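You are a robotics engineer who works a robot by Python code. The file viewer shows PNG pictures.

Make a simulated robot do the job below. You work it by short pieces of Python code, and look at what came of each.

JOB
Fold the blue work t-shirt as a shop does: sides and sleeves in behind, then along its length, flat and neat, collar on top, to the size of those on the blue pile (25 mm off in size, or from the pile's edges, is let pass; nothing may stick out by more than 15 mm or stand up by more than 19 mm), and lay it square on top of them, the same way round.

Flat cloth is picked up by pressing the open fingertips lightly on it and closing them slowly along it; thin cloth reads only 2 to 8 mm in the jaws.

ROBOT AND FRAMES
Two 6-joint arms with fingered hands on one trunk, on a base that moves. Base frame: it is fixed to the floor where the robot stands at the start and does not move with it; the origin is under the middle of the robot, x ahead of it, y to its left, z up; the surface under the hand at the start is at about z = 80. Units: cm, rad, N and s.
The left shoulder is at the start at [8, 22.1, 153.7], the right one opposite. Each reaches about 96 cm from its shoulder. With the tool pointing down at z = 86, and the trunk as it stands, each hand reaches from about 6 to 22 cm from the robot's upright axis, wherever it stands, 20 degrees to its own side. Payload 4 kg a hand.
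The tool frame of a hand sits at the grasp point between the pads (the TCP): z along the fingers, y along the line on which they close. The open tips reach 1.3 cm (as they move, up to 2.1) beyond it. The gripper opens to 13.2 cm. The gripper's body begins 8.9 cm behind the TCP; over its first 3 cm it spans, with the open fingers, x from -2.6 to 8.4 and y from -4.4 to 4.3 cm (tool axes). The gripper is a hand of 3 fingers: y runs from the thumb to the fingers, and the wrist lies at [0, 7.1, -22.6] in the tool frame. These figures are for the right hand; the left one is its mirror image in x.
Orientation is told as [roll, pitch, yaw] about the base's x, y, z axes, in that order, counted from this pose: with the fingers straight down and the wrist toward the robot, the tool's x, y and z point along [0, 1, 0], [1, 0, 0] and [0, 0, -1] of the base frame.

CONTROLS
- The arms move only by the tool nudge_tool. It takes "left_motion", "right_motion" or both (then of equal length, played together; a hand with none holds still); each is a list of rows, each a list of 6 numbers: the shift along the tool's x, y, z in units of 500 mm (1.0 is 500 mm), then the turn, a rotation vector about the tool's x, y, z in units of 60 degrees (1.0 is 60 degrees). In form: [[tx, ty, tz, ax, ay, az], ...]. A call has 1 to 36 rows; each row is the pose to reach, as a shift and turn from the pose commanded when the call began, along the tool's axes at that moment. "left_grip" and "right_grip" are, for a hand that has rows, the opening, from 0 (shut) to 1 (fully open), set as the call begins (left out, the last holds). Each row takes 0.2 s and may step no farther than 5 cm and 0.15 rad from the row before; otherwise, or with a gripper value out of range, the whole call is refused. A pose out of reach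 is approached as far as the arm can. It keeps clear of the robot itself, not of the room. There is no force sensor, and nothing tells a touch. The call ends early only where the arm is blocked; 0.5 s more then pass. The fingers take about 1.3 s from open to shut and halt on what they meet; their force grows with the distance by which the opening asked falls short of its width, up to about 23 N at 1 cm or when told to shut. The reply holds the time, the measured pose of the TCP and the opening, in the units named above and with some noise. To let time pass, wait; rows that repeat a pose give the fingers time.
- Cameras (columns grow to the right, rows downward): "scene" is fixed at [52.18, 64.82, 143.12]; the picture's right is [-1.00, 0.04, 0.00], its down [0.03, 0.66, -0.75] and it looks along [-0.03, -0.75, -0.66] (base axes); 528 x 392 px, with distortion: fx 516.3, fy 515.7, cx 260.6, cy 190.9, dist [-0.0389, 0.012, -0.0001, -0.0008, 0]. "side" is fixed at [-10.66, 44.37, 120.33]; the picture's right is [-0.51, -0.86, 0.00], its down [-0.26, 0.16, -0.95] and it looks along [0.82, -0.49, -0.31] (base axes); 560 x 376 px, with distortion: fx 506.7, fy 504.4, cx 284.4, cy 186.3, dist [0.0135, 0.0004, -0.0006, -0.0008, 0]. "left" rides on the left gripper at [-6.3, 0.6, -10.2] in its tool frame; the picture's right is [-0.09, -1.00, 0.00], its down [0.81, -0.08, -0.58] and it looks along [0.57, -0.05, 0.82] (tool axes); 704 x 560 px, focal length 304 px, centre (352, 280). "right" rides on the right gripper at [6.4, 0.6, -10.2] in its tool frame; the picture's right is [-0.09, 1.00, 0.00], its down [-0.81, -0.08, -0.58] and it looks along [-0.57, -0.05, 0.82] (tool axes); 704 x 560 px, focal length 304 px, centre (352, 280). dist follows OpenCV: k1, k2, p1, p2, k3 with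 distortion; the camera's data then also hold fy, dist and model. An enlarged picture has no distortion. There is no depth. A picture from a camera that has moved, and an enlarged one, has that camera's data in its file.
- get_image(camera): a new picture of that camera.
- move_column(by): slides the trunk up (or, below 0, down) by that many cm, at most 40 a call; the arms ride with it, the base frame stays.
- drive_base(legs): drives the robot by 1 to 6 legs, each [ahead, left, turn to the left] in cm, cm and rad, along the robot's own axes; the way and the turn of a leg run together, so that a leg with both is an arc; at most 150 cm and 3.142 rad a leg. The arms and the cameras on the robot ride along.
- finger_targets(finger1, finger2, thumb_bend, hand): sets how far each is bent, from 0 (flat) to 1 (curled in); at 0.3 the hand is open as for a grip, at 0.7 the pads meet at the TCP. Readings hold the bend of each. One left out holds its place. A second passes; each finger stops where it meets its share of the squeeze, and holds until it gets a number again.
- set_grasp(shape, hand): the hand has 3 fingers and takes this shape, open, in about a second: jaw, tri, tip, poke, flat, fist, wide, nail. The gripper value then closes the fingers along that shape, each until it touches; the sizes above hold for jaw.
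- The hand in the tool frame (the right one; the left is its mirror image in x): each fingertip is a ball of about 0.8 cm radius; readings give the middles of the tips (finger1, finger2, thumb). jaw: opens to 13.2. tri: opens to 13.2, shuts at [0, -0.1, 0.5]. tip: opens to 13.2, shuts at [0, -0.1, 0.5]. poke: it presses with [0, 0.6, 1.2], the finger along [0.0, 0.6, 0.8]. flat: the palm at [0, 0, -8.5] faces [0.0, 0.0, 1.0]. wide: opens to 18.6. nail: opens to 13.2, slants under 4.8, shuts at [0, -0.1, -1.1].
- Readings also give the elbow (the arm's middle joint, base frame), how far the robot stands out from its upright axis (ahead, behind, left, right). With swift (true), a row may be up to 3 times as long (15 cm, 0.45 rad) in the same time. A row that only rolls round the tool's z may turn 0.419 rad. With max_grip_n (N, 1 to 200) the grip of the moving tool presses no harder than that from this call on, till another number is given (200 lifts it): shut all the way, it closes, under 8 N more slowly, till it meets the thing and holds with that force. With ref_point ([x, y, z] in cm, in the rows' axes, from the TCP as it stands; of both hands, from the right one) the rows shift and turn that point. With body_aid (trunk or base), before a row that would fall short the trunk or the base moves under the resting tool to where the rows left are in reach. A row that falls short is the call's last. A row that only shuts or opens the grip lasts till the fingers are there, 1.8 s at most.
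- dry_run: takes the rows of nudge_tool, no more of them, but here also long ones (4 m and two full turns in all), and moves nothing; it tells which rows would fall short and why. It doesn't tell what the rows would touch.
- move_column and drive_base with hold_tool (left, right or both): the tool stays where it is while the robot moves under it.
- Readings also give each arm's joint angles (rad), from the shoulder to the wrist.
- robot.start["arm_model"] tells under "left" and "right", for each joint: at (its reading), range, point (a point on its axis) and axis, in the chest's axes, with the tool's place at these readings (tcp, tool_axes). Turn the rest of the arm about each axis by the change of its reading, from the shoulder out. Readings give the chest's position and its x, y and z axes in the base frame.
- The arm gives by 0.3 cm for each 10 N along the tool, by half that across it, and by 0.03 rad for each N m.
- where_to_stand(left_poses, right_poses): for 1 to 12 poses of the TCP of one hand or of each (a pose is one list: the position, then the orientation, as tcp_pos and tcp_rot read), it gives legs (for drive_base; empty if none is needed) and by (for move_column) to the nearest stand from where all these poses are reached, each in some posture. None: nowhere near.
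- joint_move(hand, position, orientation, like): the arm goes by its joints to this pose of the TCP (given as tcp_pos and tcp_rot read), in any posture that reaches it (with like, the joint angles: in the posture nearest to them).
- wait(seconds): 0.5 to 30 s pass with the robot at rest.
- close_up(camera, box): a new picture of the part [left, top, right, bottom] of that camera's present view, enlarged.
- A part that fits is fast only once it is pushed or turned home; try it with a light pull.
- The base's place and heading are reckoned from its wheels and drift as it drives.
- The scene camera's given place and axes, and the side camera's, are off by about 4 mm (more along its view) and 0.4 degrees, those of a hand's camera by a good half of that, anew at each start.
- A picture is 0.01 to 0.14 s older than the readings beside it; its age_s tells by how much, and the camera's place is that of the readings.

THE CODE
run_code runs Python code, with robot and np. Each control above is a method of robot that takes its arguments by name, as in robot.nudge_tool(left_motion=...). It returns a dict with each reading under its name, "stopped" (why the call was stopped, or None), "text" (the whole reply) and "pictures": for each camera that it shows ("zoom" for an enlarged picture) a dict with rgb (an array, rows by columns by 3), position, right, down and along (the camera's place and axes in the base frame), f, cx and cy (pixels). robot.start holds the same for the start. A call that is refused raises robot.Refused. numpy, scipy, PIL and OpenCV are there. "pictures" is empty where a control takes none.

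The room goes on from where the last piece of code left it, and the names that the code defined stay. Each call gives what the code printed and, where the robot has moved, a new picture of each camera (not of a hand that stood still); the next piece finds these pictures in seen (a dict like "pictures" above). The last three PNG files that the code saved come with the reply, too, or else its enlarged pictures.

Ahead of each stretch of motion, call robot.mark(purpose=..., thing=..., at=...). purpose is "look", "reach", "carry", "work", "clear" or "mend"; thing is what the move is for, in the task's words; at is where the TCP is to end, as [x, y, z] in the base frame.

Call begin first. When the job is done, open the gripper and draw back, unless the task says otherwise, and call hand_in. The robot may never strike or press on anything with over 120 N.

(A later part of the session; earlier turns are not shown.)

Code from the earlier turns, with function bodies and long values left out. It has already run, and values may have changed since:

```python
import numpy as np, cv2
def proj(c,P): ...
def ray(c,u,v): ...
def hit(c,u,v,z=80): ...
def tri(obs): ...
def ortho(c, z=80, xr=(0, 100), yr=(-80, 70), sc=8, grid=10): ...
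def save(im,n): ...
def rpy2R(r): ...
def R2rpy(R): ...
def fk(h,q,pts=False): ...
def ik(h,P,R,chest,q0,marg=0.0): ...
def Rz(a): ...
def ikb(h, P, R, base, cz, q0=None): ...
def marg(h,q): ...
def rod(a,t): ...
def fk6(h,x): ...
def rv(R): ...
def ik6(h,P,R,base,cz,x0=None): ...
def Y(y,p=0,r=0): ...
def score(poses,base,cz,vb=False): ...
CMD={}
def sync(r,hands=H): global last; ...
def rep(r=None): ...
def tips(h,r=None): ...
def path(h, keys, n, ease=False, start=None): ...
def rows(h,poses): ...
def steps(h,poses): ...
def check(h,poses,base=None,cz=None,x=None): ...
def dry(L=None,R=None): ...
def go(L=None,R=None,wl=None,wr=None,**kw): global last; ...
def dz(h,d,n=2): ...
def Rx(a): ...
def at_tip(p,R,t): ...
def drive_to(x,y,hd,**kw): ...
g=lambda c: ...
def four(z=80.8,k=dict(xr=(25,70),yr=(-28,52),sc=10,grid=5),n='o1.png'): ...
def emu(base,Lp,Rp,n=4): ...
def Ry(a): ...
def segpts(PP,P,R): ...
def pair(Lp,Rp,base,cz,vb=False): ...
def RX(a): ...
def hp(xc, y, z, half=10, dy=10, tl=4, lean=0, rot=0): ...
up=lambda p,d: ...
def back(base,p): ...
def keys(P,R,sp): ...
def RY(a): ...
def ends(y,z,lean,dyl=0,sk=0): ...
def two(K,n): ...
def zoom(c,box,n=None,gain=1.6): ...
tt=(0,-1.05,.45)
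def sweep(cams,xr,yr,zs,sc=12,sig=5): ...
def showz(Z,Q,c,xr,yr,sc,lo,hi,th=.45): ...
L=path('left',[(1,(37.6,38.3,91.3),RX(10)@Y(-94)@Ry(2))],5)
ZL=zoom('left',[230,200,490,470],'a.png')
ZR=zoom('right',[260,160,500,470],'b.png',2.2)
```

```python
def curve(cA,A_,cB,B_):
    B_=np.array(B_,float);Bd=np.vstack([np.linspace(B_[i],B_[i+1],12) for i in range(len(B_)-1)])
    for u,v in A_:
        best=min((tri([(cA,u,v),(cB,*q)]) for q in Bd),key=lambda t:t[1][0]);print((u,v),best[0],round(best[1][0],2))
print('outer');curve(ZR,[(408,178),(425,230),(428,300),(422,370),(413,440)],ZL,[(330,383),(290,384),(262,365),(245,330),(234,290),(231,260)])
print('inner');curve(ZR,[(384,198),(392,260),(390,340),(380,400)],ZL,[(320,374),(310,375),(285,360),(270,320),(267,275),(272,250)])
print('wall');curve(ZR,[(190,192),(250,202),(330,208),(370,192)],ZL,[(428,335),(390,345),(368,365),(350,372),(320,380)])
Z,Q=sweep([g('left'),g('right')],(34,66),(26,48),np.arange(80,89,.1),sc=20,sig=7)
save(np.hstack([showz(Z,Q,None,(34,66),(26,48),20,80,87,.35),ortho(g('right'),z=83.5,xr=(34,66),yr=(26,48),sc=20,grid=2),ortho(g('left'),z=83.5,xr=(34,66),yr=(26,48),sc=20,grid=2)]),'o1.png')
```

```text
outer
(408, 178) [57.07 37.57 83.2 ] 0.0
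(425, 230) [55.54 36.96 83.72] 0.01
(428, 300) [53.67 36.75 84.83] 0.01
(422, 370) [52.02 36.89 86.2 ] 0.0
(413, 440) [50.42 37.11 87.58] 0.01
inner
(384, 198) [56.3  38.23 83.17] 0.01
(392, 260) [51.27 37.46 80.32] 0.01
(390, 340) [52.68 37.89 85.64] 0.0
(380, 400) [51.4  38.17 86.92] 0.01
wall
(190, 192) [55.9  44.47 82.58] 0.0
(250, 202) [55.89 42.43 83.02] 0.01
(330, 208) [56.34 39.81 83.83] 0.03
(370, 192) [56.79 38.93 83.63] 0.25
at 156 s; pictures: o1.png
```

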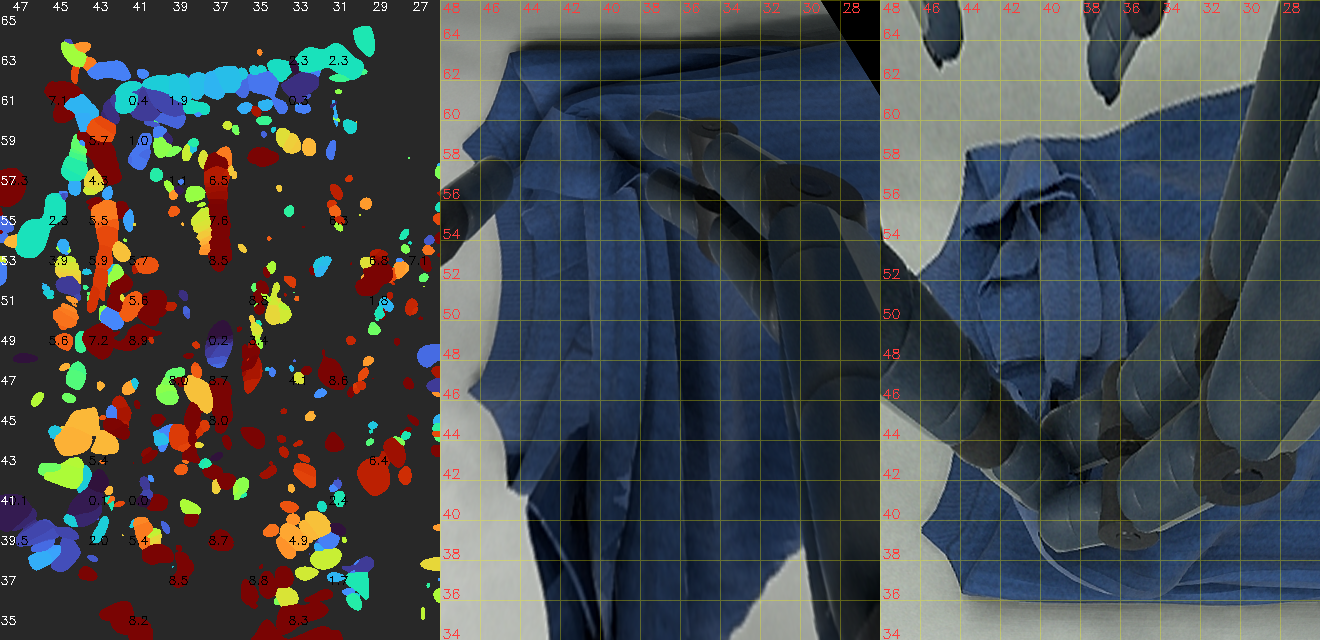

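```python
RRm=RX(11)@Y(-102)
Rr=path('right',[(.6,at_tip((55.2,40.8,86.6),RRm,tt),RRm),(1,at_tip((55.2,40.8,84.25),RRm,tt),RRm)],7)
check('right',Rr);d=dry(None,Rr);print(d['text'][:100])
assert 'every row' in d['text']
last=robot.finger_targets(finger1=.43,finger2=.43,thumb_bend=.69,hand='right')
r=go(None,Rr);print(tips('right'))
last=robot.finger_targets(finger1=.6,finger2=.6,hand='right');print(tips('right'))
ZL=zoom('left',[260,280,440,430],'a.png');ZR=zoom('right',[260,160,500,400],'b.png',2.2)
```

```text
right steps (np.float64(1.59), np.float64(0.109)) err 0.00 margin 0.29 elbow z 103 wrist x 58
every row is in reach
right fingertips at the last pose, as now bent (base frame): [[55.5, 36.4, 83.
[[54.96 34.61 82.86]
 [52.7  35.07 82.98]
 [55.2  40.77 84.26]]
[[55.74 37.27 83.41]
 [53.37 37.73 83.58]
 [55.2  40.78 84.26]]
at 160 s; pictures: scene, right, side, a.png, b.png
```

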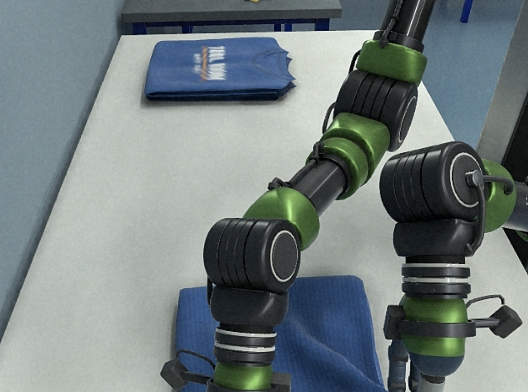

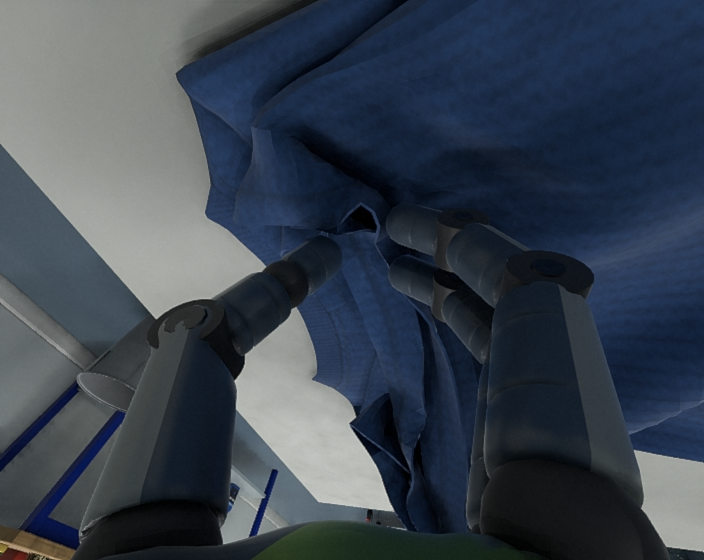

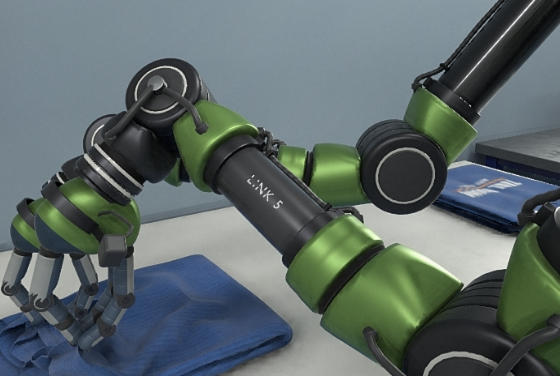

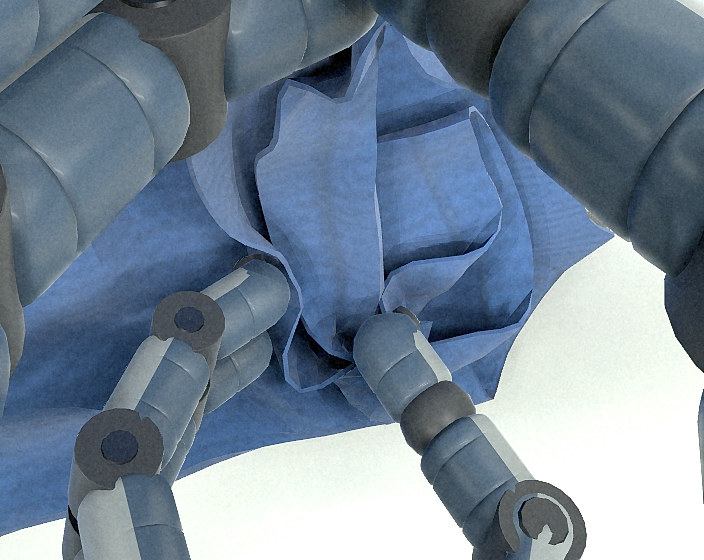

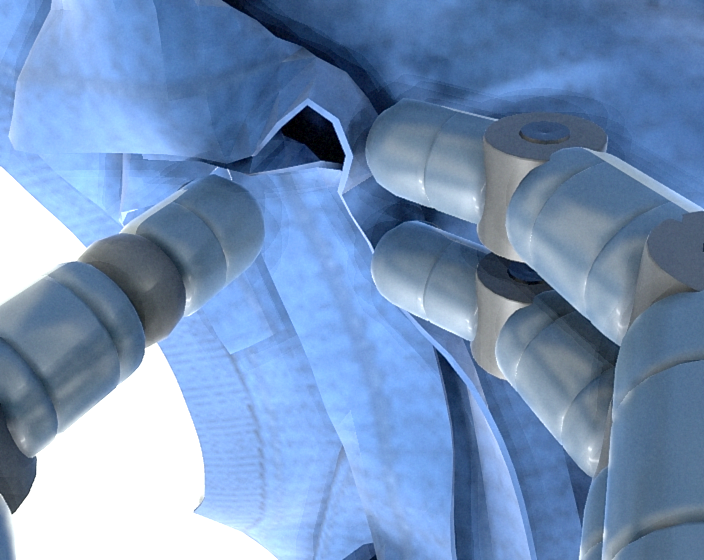

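```python
RRm2=RX(17)@Y(-102)
r=go(None,path('right',[(1,at_tip((55.3,41.0,84.0),RRm2,tt),RRm2)],3));print(tips('right'))
last=robot.finger_targets(finger1=.66,finger2=.66,hand='right');print(tips('right'))
ZL=zoom('left',[260,280,440,430],'a.png');ZR=zoom('right',[260,160,500,400],'b.png',2.2)
```

```text
[[55.83 37.53 82.91]
 [53.5  37.99 83.01]
 [55.33 40.95 83.99]]
[[55.93 38.53 83.19]
 [53.57 38.92 83.36]
 [55.33 40.94 84.  ]]
at 162 s; pictures: scene, right, side, a.png, b.png
```

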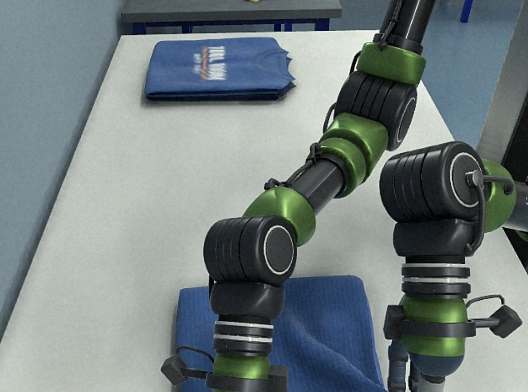

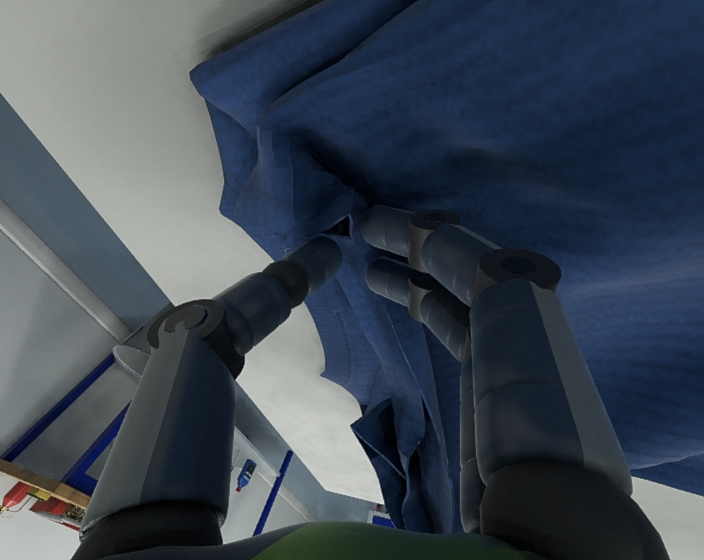

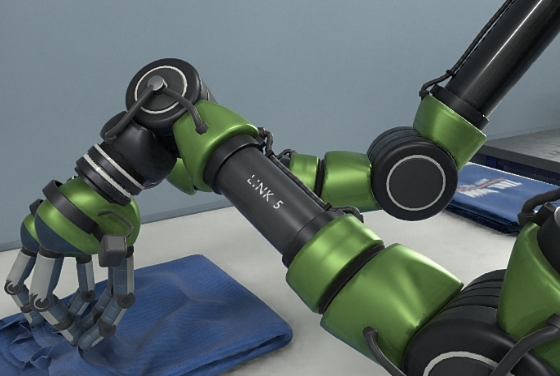

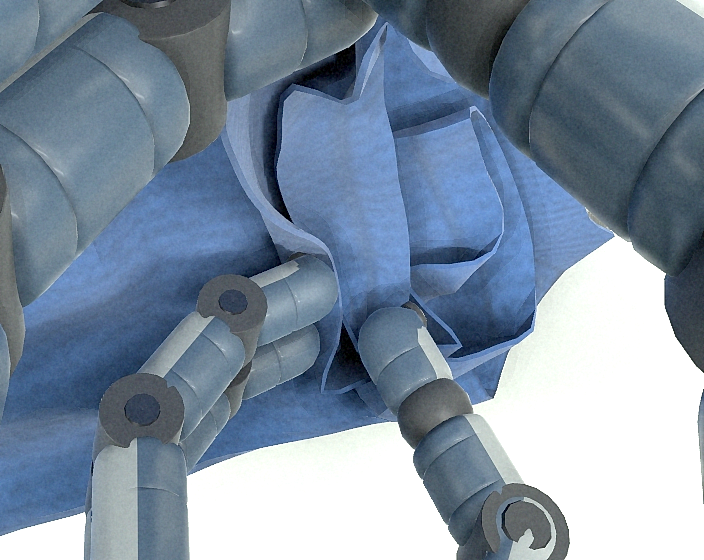

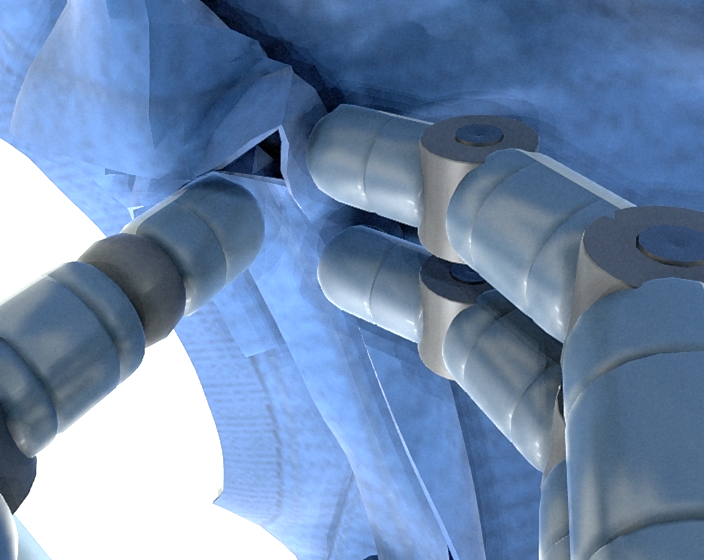

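```python
RRm3=RX(10)@Y(-102);Pr,_=CMD['right']
r=go(None,path('right',[(1,Pr+[.35,.1,-.55],RRm3)],2))
r=go(None,dz('right',-.05,2),wr=0);print(r['right_fingertips'])
Pr,_=CMD['right']
r=go(None,path('right',[(1,Pr+[.7,-.3,4],RRm3)],5));rep()
ZL=zoom('left',[260,260,460,470],'a.png');ZR=zoom('right',[240,130,500,470],'b.png',2.2)
```

```text
[[1.17, 0.48, 0.6], [-1.18, 0.57, 0.59], [-0.01, -0.38, 0.42]]
t 165.8 stopped None base [1.37, -7.32, 0.762] chest [1.22, -7.41, 134.1]
left [37.65, 38.25, 91.23] [  1.   10.  -94.2] cmd [37.6 38.3 91.3] w 0.0 tips [[-1.15, 0.45, 0.54], [1.17, 0.25, 0.58], [0.01, -0.49, 0.41]] q [-0.47  0.3   1.76 -0.79 -1.62 -2.16]
right [56.11, 39.75, 87.47] [  -1.9    9.7 -102. ] cmd [56.13 39.69 87.53] w 0.0 tips [[1.16, 0.25, 0.45], [-1.14, 0.32, 0.51], [0.03, -0.43, 0.3]] q [-0.21  0.56  1.26  0.38 -1.02  2.69]
at 166 s; pictures: scene, right, side, a.png, b.png
```

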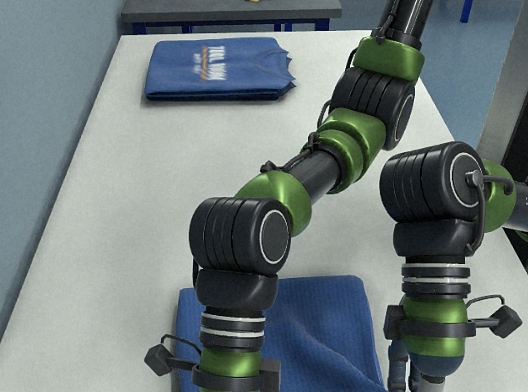

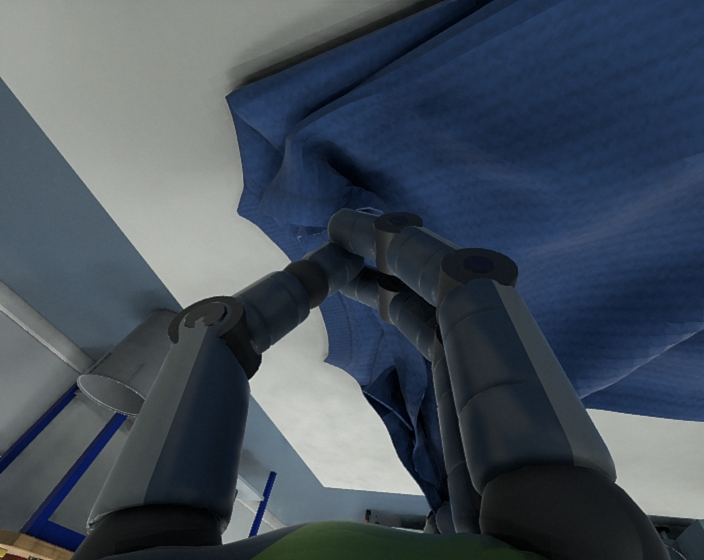

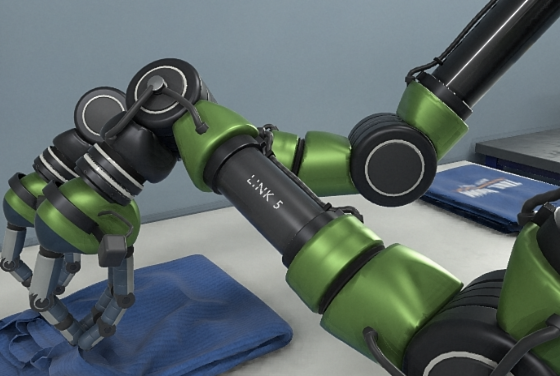

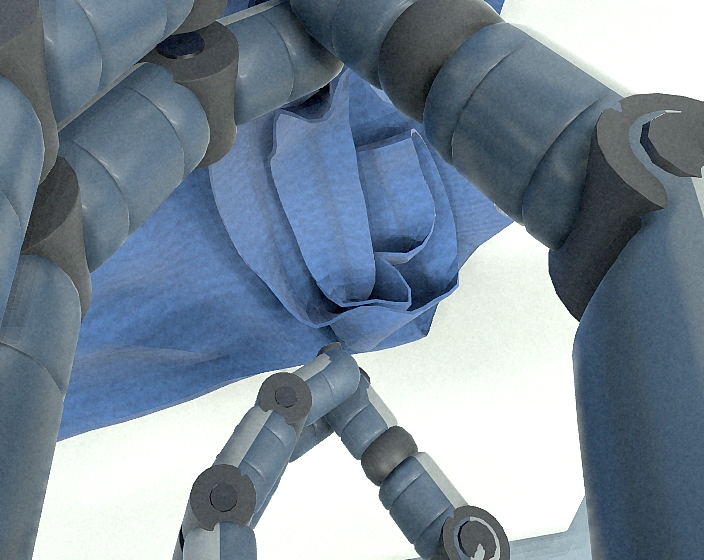

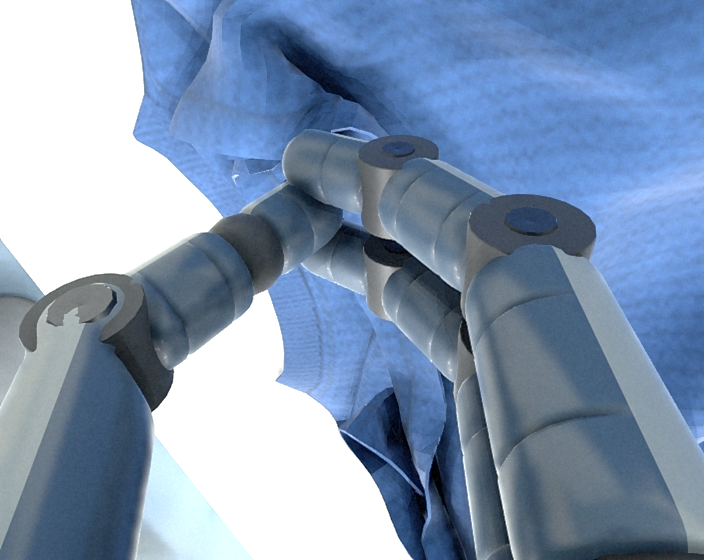

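```python
last=robot.finger_targets(finger1=.43,finger2=.43,thumb_bend=.6,hand='right')
U1=g('right')
RRm=RX(8)@Y(-92)@Ry(-8)
Rr=path('right',[(1,(53,37.5,89.5),RRm)],5);check('right',Rr);d=dry(None,Rr);print(d['text'][:100])
assert 'every row' in d['text']
r=go(None,Rr);U2=g('right');rep()
xr,yr=(42,64),(28,48)
Z,Q=sweep([U1,U2],xr,yr,np.arange(80,90,.1),sc=28,sig=8)
save(np.hstack([showz(Z,Q,None,xr,yr,28,80,87,.4),ortho(U2,z=83.5,xr=xr,yr=yr,sc=28,grid=2),ortho(U1,z=83.5,xr=xr,yr=yr,sc=28,grid=2)]),'o1.png')
ZS=zoom('side',[0,265,150,376],'c.png')
```

```text
right steps (np.float64(0.86), np.float64(0.045)) err 0.00 margin 0.33 elbow z 104 wrist x 56
every row is in reach
right fingertips at the last pose, as now bent (base frame): [[54.0, 33.0, 88.
t 171.1 stopped None base [1.37, -7.32, 0.762] chest [1.23, -7.41, 134.1]
left [37.65, 38.25, 91.23] [  1.   10.  -94.2] cmd [37.6 38.3 91.3] w 0.0 tips [[-1.15, 0.45, 0.54], [1.17, 0.25, 0.58], [0.01, -0.49, 0.41]] q [-0.47  0.3   1.76 -0.79 -1.62 -2.16]
right [53.04, 37.51, 89.46] [ -7.9   8.  -92. ] cmd [53.  37.5 89.5] w 6.34 tips [[1.23, 5.26, 0.55], [-1.23, 5.18, 0.56], [-0.02, -2.59, 0.44]] q [-0.17  0.54  1.34  0.57 -1.24  2.57]
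at 171 s; pictures: scene, right, side, o1.png, c.png
```

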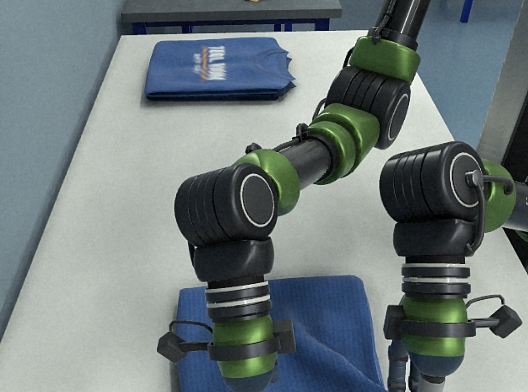

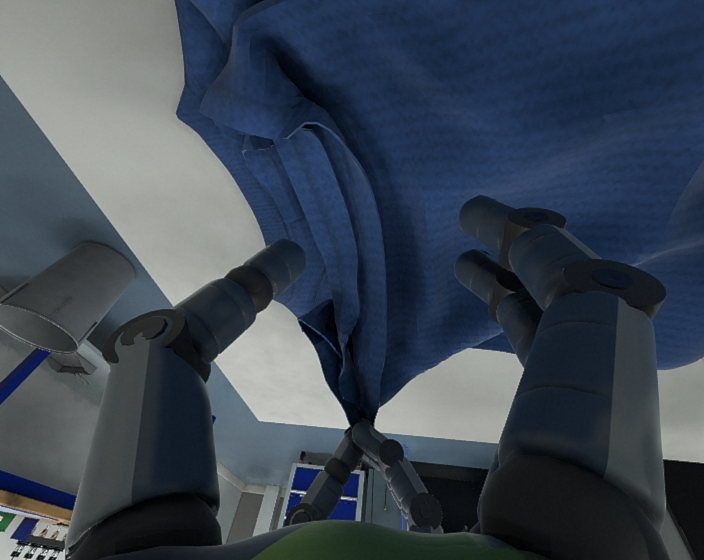

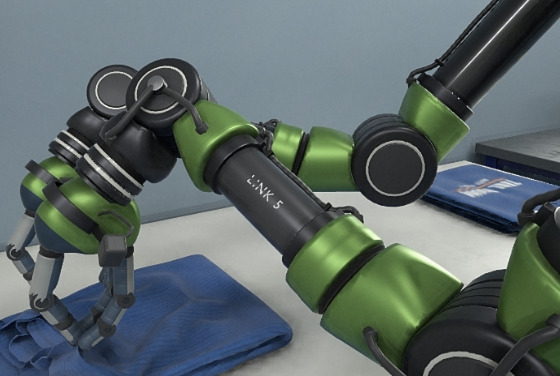

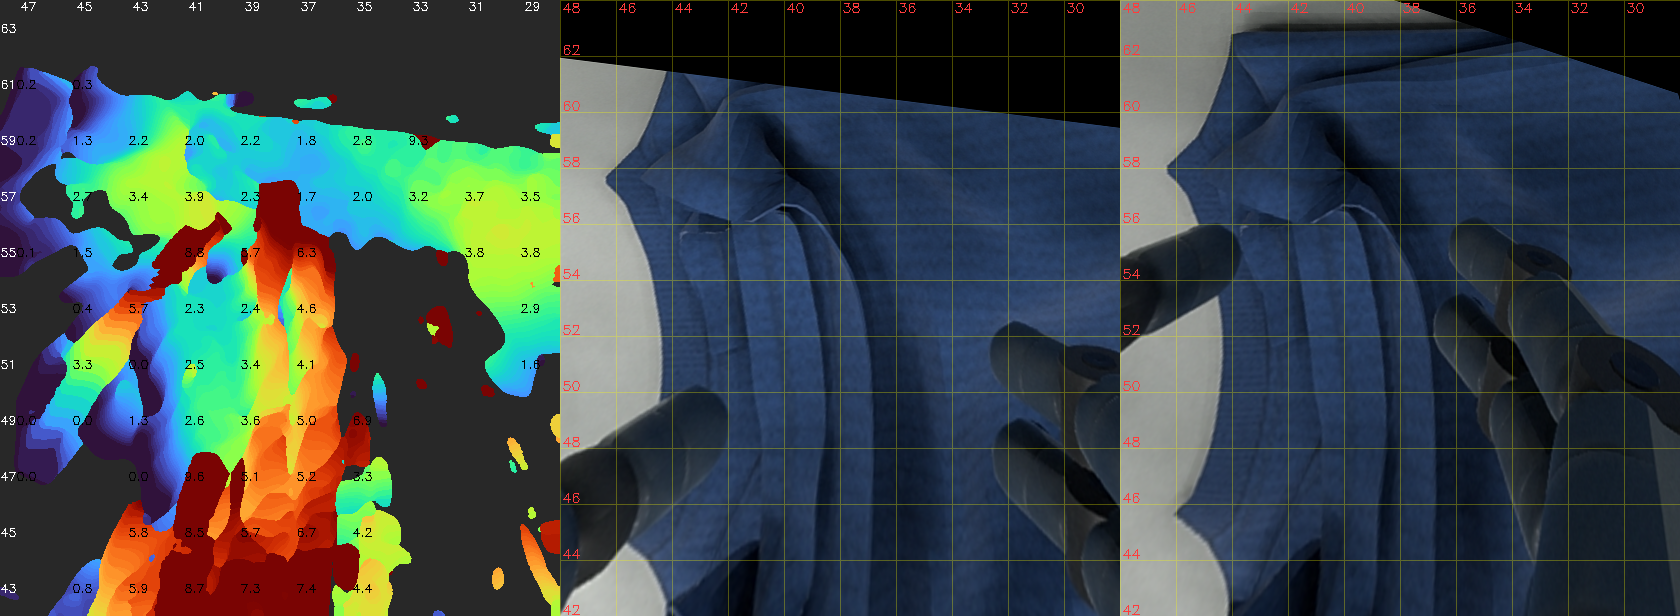

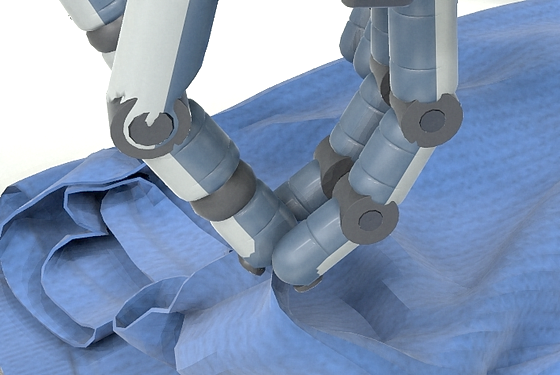

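```python
RRm=RX(14)@Y(-92)@Ry(-8);tfo=(0,5.25,.55)
Rr=path('right',[(.6,at_tip((51.6,34.2,84.6),RRm,tfo),RRm),(1,at_tip((51.6,35.2,82.8),RRm,tfo),RRm)],6)
check('right',Rr);d=dry(None,Rr);print(d['text'][:100])
assert 'every row' in d['text']
r=go(None,Rr);print(tips('right'))
last=robot.finger_targets(finger1=.62,finger2=.62,hand='right');print(tips('right'))
ZL=zoom('left',[260,260,460,470],'a.png');ZR=zoom('right',[240,130,500,400],'b.png',2.2)
```

```text
right steps (np.float64(1.13), np.float64(0.044)) err 0.00 margin 0.45 elbow z 103 wrist x 55
every row is in reach
right fingertips at the last pose, as now bent (base frame): [[52.8, 35.3, 82.
[[52.8  35.2  82.61]
 [50.37 35.28 82.97]
 [51.85 42.79 84.77]]
[[52.88 38.18 83.44]
 [50.42 38.11 83.69]
 [51.85 42.78 84.78]]
at 174 s; pictures: scene, right, side, a.png, b.png
```

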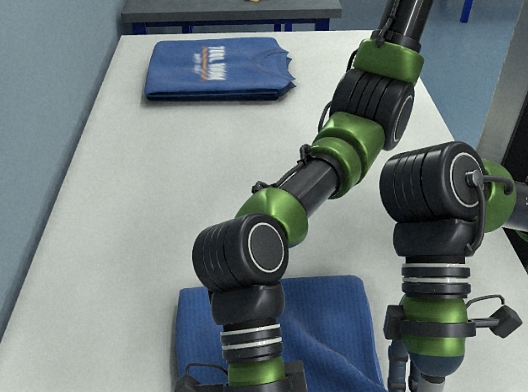

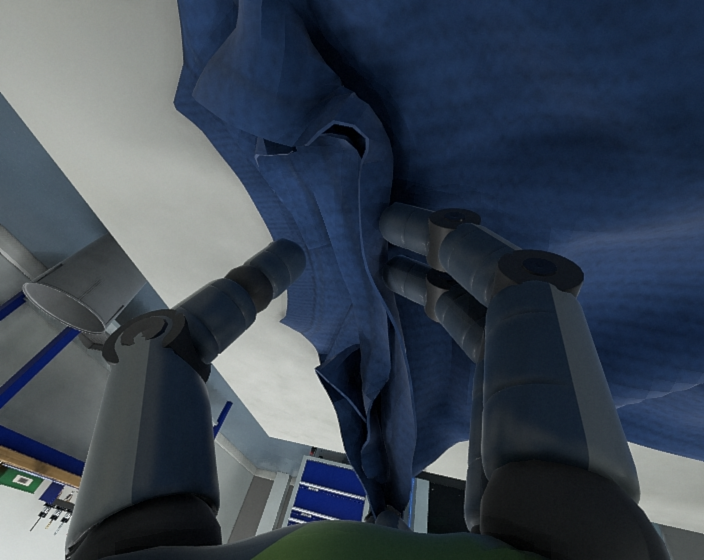

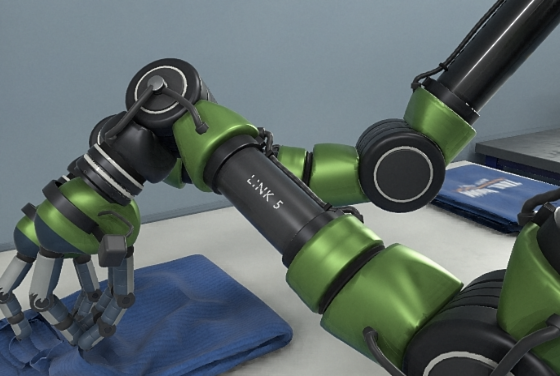

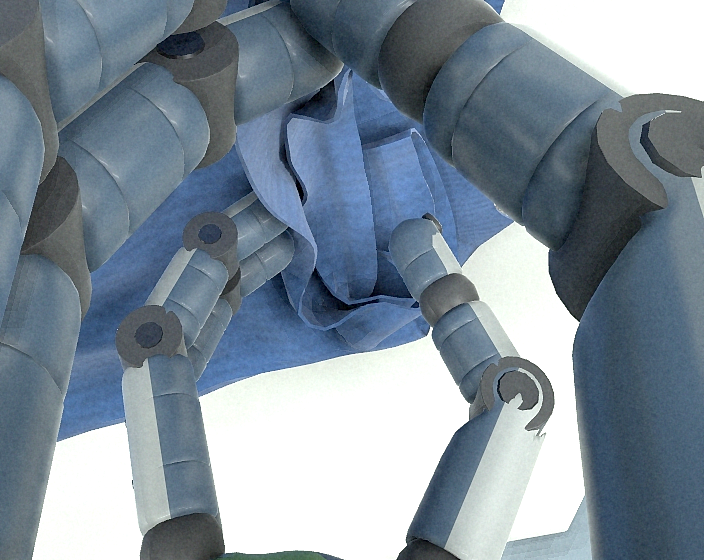

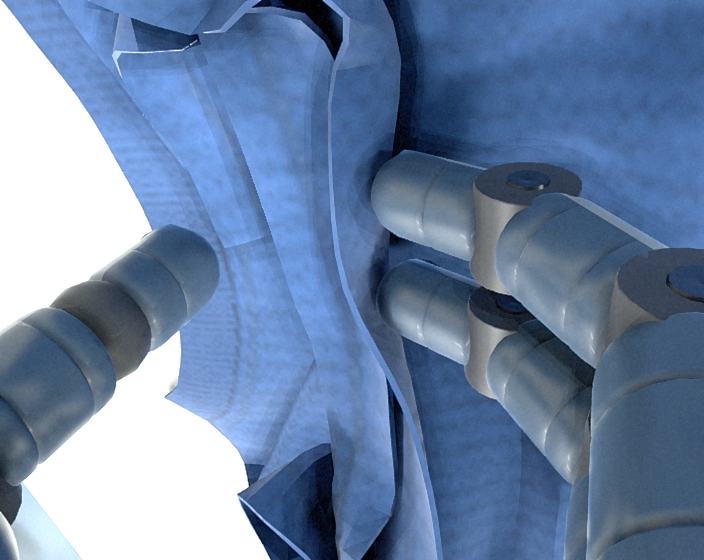

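```python
RRm=RX(8)@Y(-95)@Ry(-5);tf2=(0,2.15,.55)
Rr=path('right',[(1,at_tip((55.2,39.2,83.15),RRm,tf2),RRm)],6)
r=go(None,Rr);print(tips('right'))
ZL=zoom('left',[260,260,460,470],'a.png');ZR=zoom('right',[240,130,500,400],'b.png',2.2)
```

```text
[[56.34 39.15 83.04]
 [53.87 39.26 83.19]
 [55.56 43.92 83.86]]
at 176 s; pictures: scene, right, side, a.png, b.png
```

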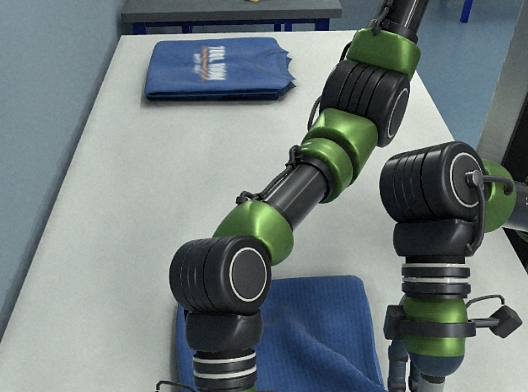

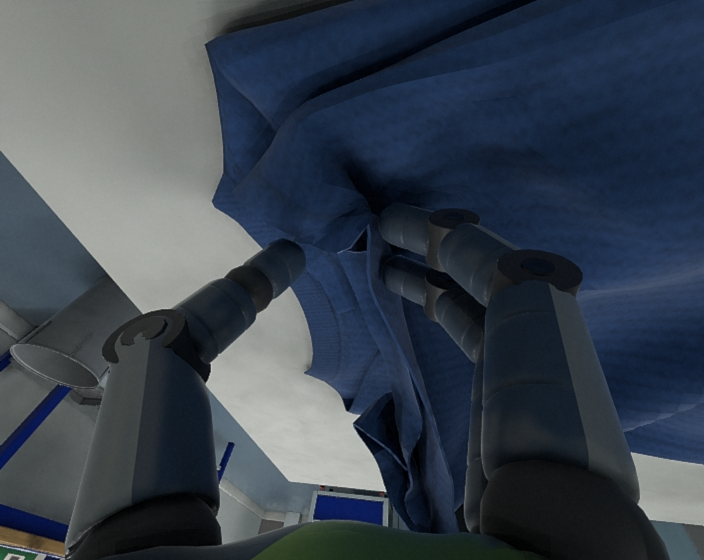

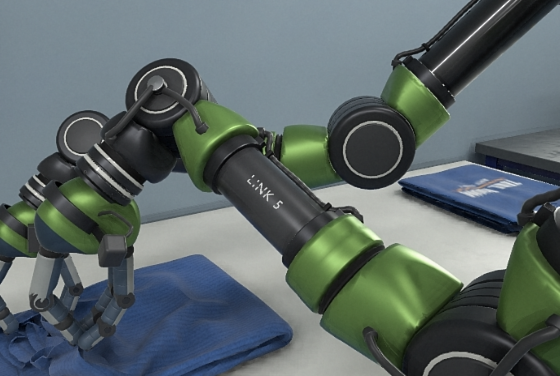

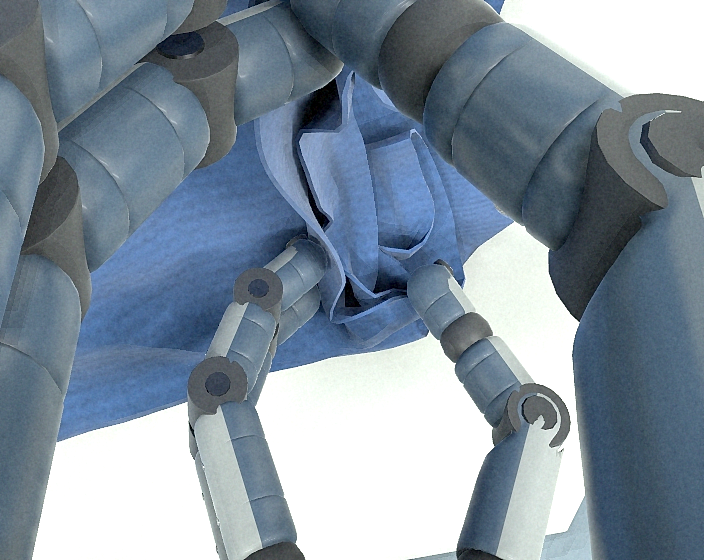

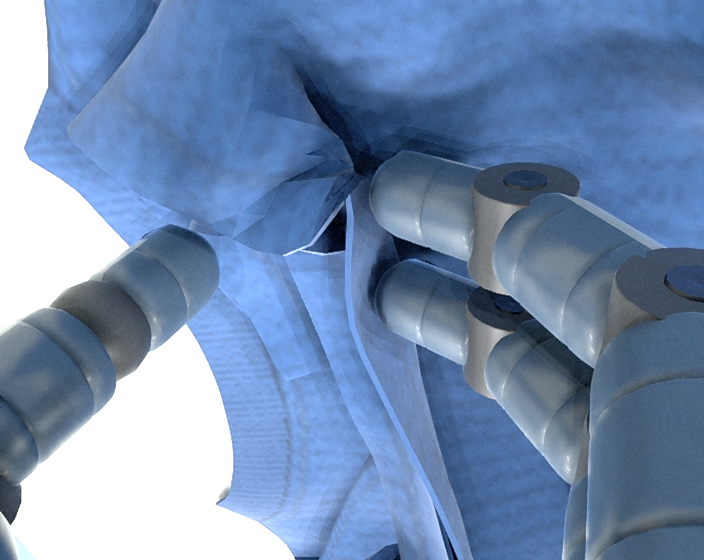

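```python
RRm=RX(3)@Y(-93)@Ry(-5)
r=go(None,path('right',[(1,at_tip((54.4,39.4,83.05),RRm,tf2),RRm)],3))
last=robot.finger_targets(thumb_bend=.79,hand='right');print(tips('right'),last['right_fingertips'])
ZR=zoom('right',[240,130,500,400],'b.png',2.2)
r=go(None,dz('right',(0,-.6,0),2),wr=0);print(r['right_fingertips'])
r=go(None,dz('right',(.8,-.5,4),5));rep()
ZL=zoom('left',[260,260,460,470],'a.png');ZR=zoom('right',[240,130,500,470],'c.png',2.2)
```

```text
[[55.65 39.39 82.91]
 [53.18 39.42 83.05]
 [54.66 41.18 83.8 ]] [[1.19, 2.16, 0.48], [-1.28, 2.25, 0.56], [0.04, 0.38, -0.21]]
[[1.15, 1.12, 0.74], [-1.18, 1.17, 0.6], [-0.02, -0.21, 0.44]]
t 181.1 stopped None base [1.37, -7.32, 0.762] chest [1.23, -7.4, 134.1]
left [37.64, 38.24, 91.24] [  1.   10.  -94.2] cmd [37.6 38.3 91.3] w 0.0 tips [[-1.15, 0.45, 0.54], [1.17, 0.25, 0.58], [0.01, -0.49, 0.41]] q [-0.47  0.3   1.76 -0.79 -1.62 -2.16]
right [55.37, 40.4, 87.58] [ -5.2   3.  -93. ] cmd [55.36 40.41 87.71] w 0.0 tips [[1.22, 0.54, 0.59], [-1.14, 0.53, 0.61], [-0.02, -0.21, 0.44]] q [-0.2   0.68  1.07  0.47 -1.16  2.56]
at 181 s; pictures: scene, right, side, b.png, a.png, c.png
```

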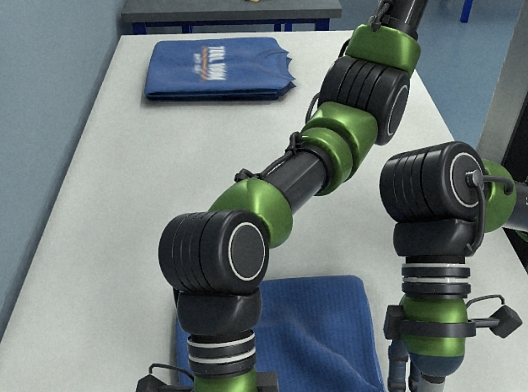

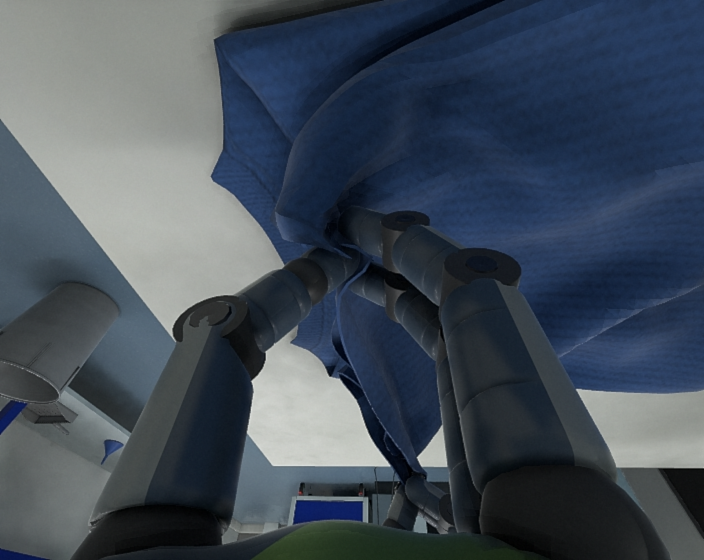

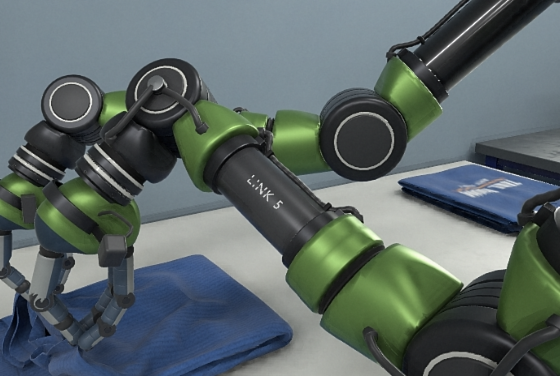

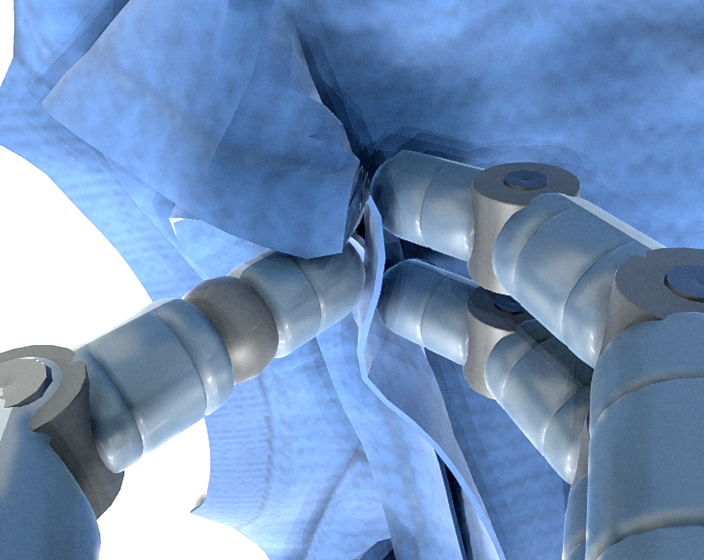

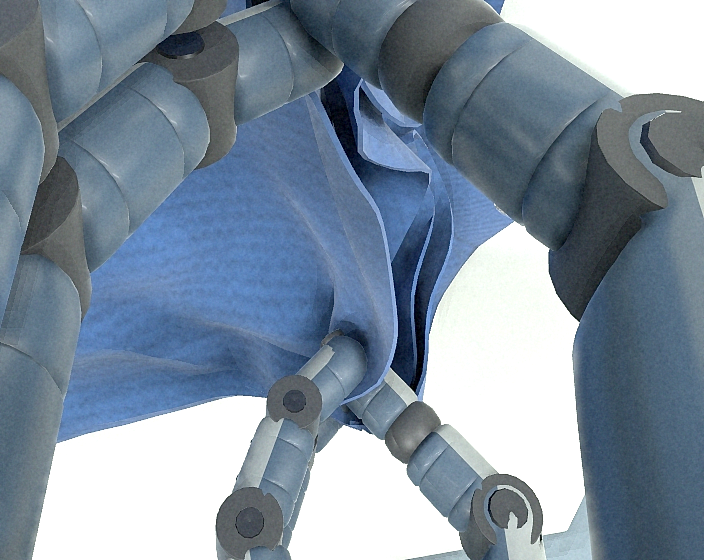

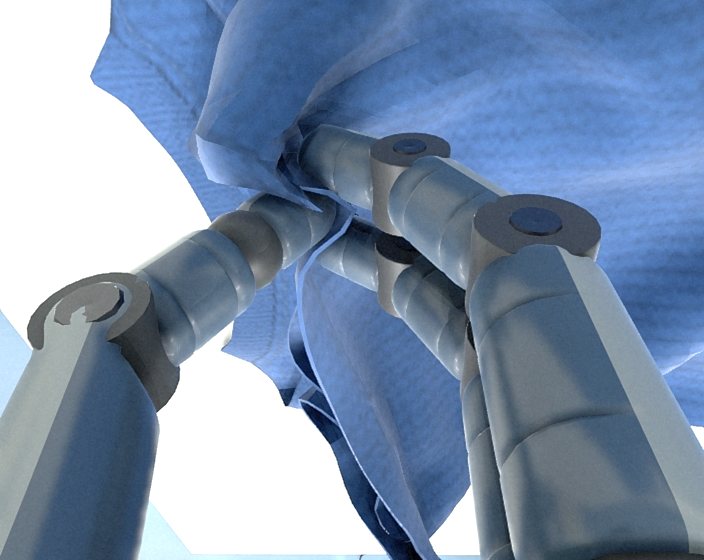

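```python
RLh=RX(3)@Y(-92)@Ry(3);RRh=RX(3)@Y(-90)@Ry(-3)
L=path('left',[(1,(37.3,38.3,89.5),RLh)],6);Rr=path('right',[(1,(57.8,38.3,89.5),RRh)],6)
check('right',Rr);r=go(L,Rr);rep()
four(z=81.3,k=dict(xr=(28,72),yr=(0,60),sc=12,grid=5))
ZL=zoom('left',[230,130,500,470],'a.png');ZR=zoom('right',[210,130,480,470],'c.png',2.2)
```

```text
right steps (np.float64(0.62), np.float64(0.01)) err 0.01 margin 0.45 elbow z 107 wrist x 59
t 183.0 stopped None base [1.37, -7.32, 0.762] chest [1.25, -7.39, 134.1]
left [37.4, 38.27, 89.45] [  3.    2.9 -91.9] cmd [37.3 38.3 89.5] w 0.0 tips [[-1.15, 0.45, 0.54], [1.17, 0.25, 0.58], [0.01, -0.49, 0.41]] q [-0.41  0.3   1.74 -0.67 -1.64 -2.13]
right [57.82, 38.36, 89.34] [ -3.2   2.9 -90.2] cmd [57.8 38.3 89.5] w 0.0 tips [[1.22, 0.54, 0.59], [-1.14, 0.53, 0.61], [-0.02, -0.21, 0.44]] q [-0.15  0.68  1.13  0.49 -1.24  2.48]
at 183 s; pictures: scene, right, left, side, o1.png, a.png, c.png
```

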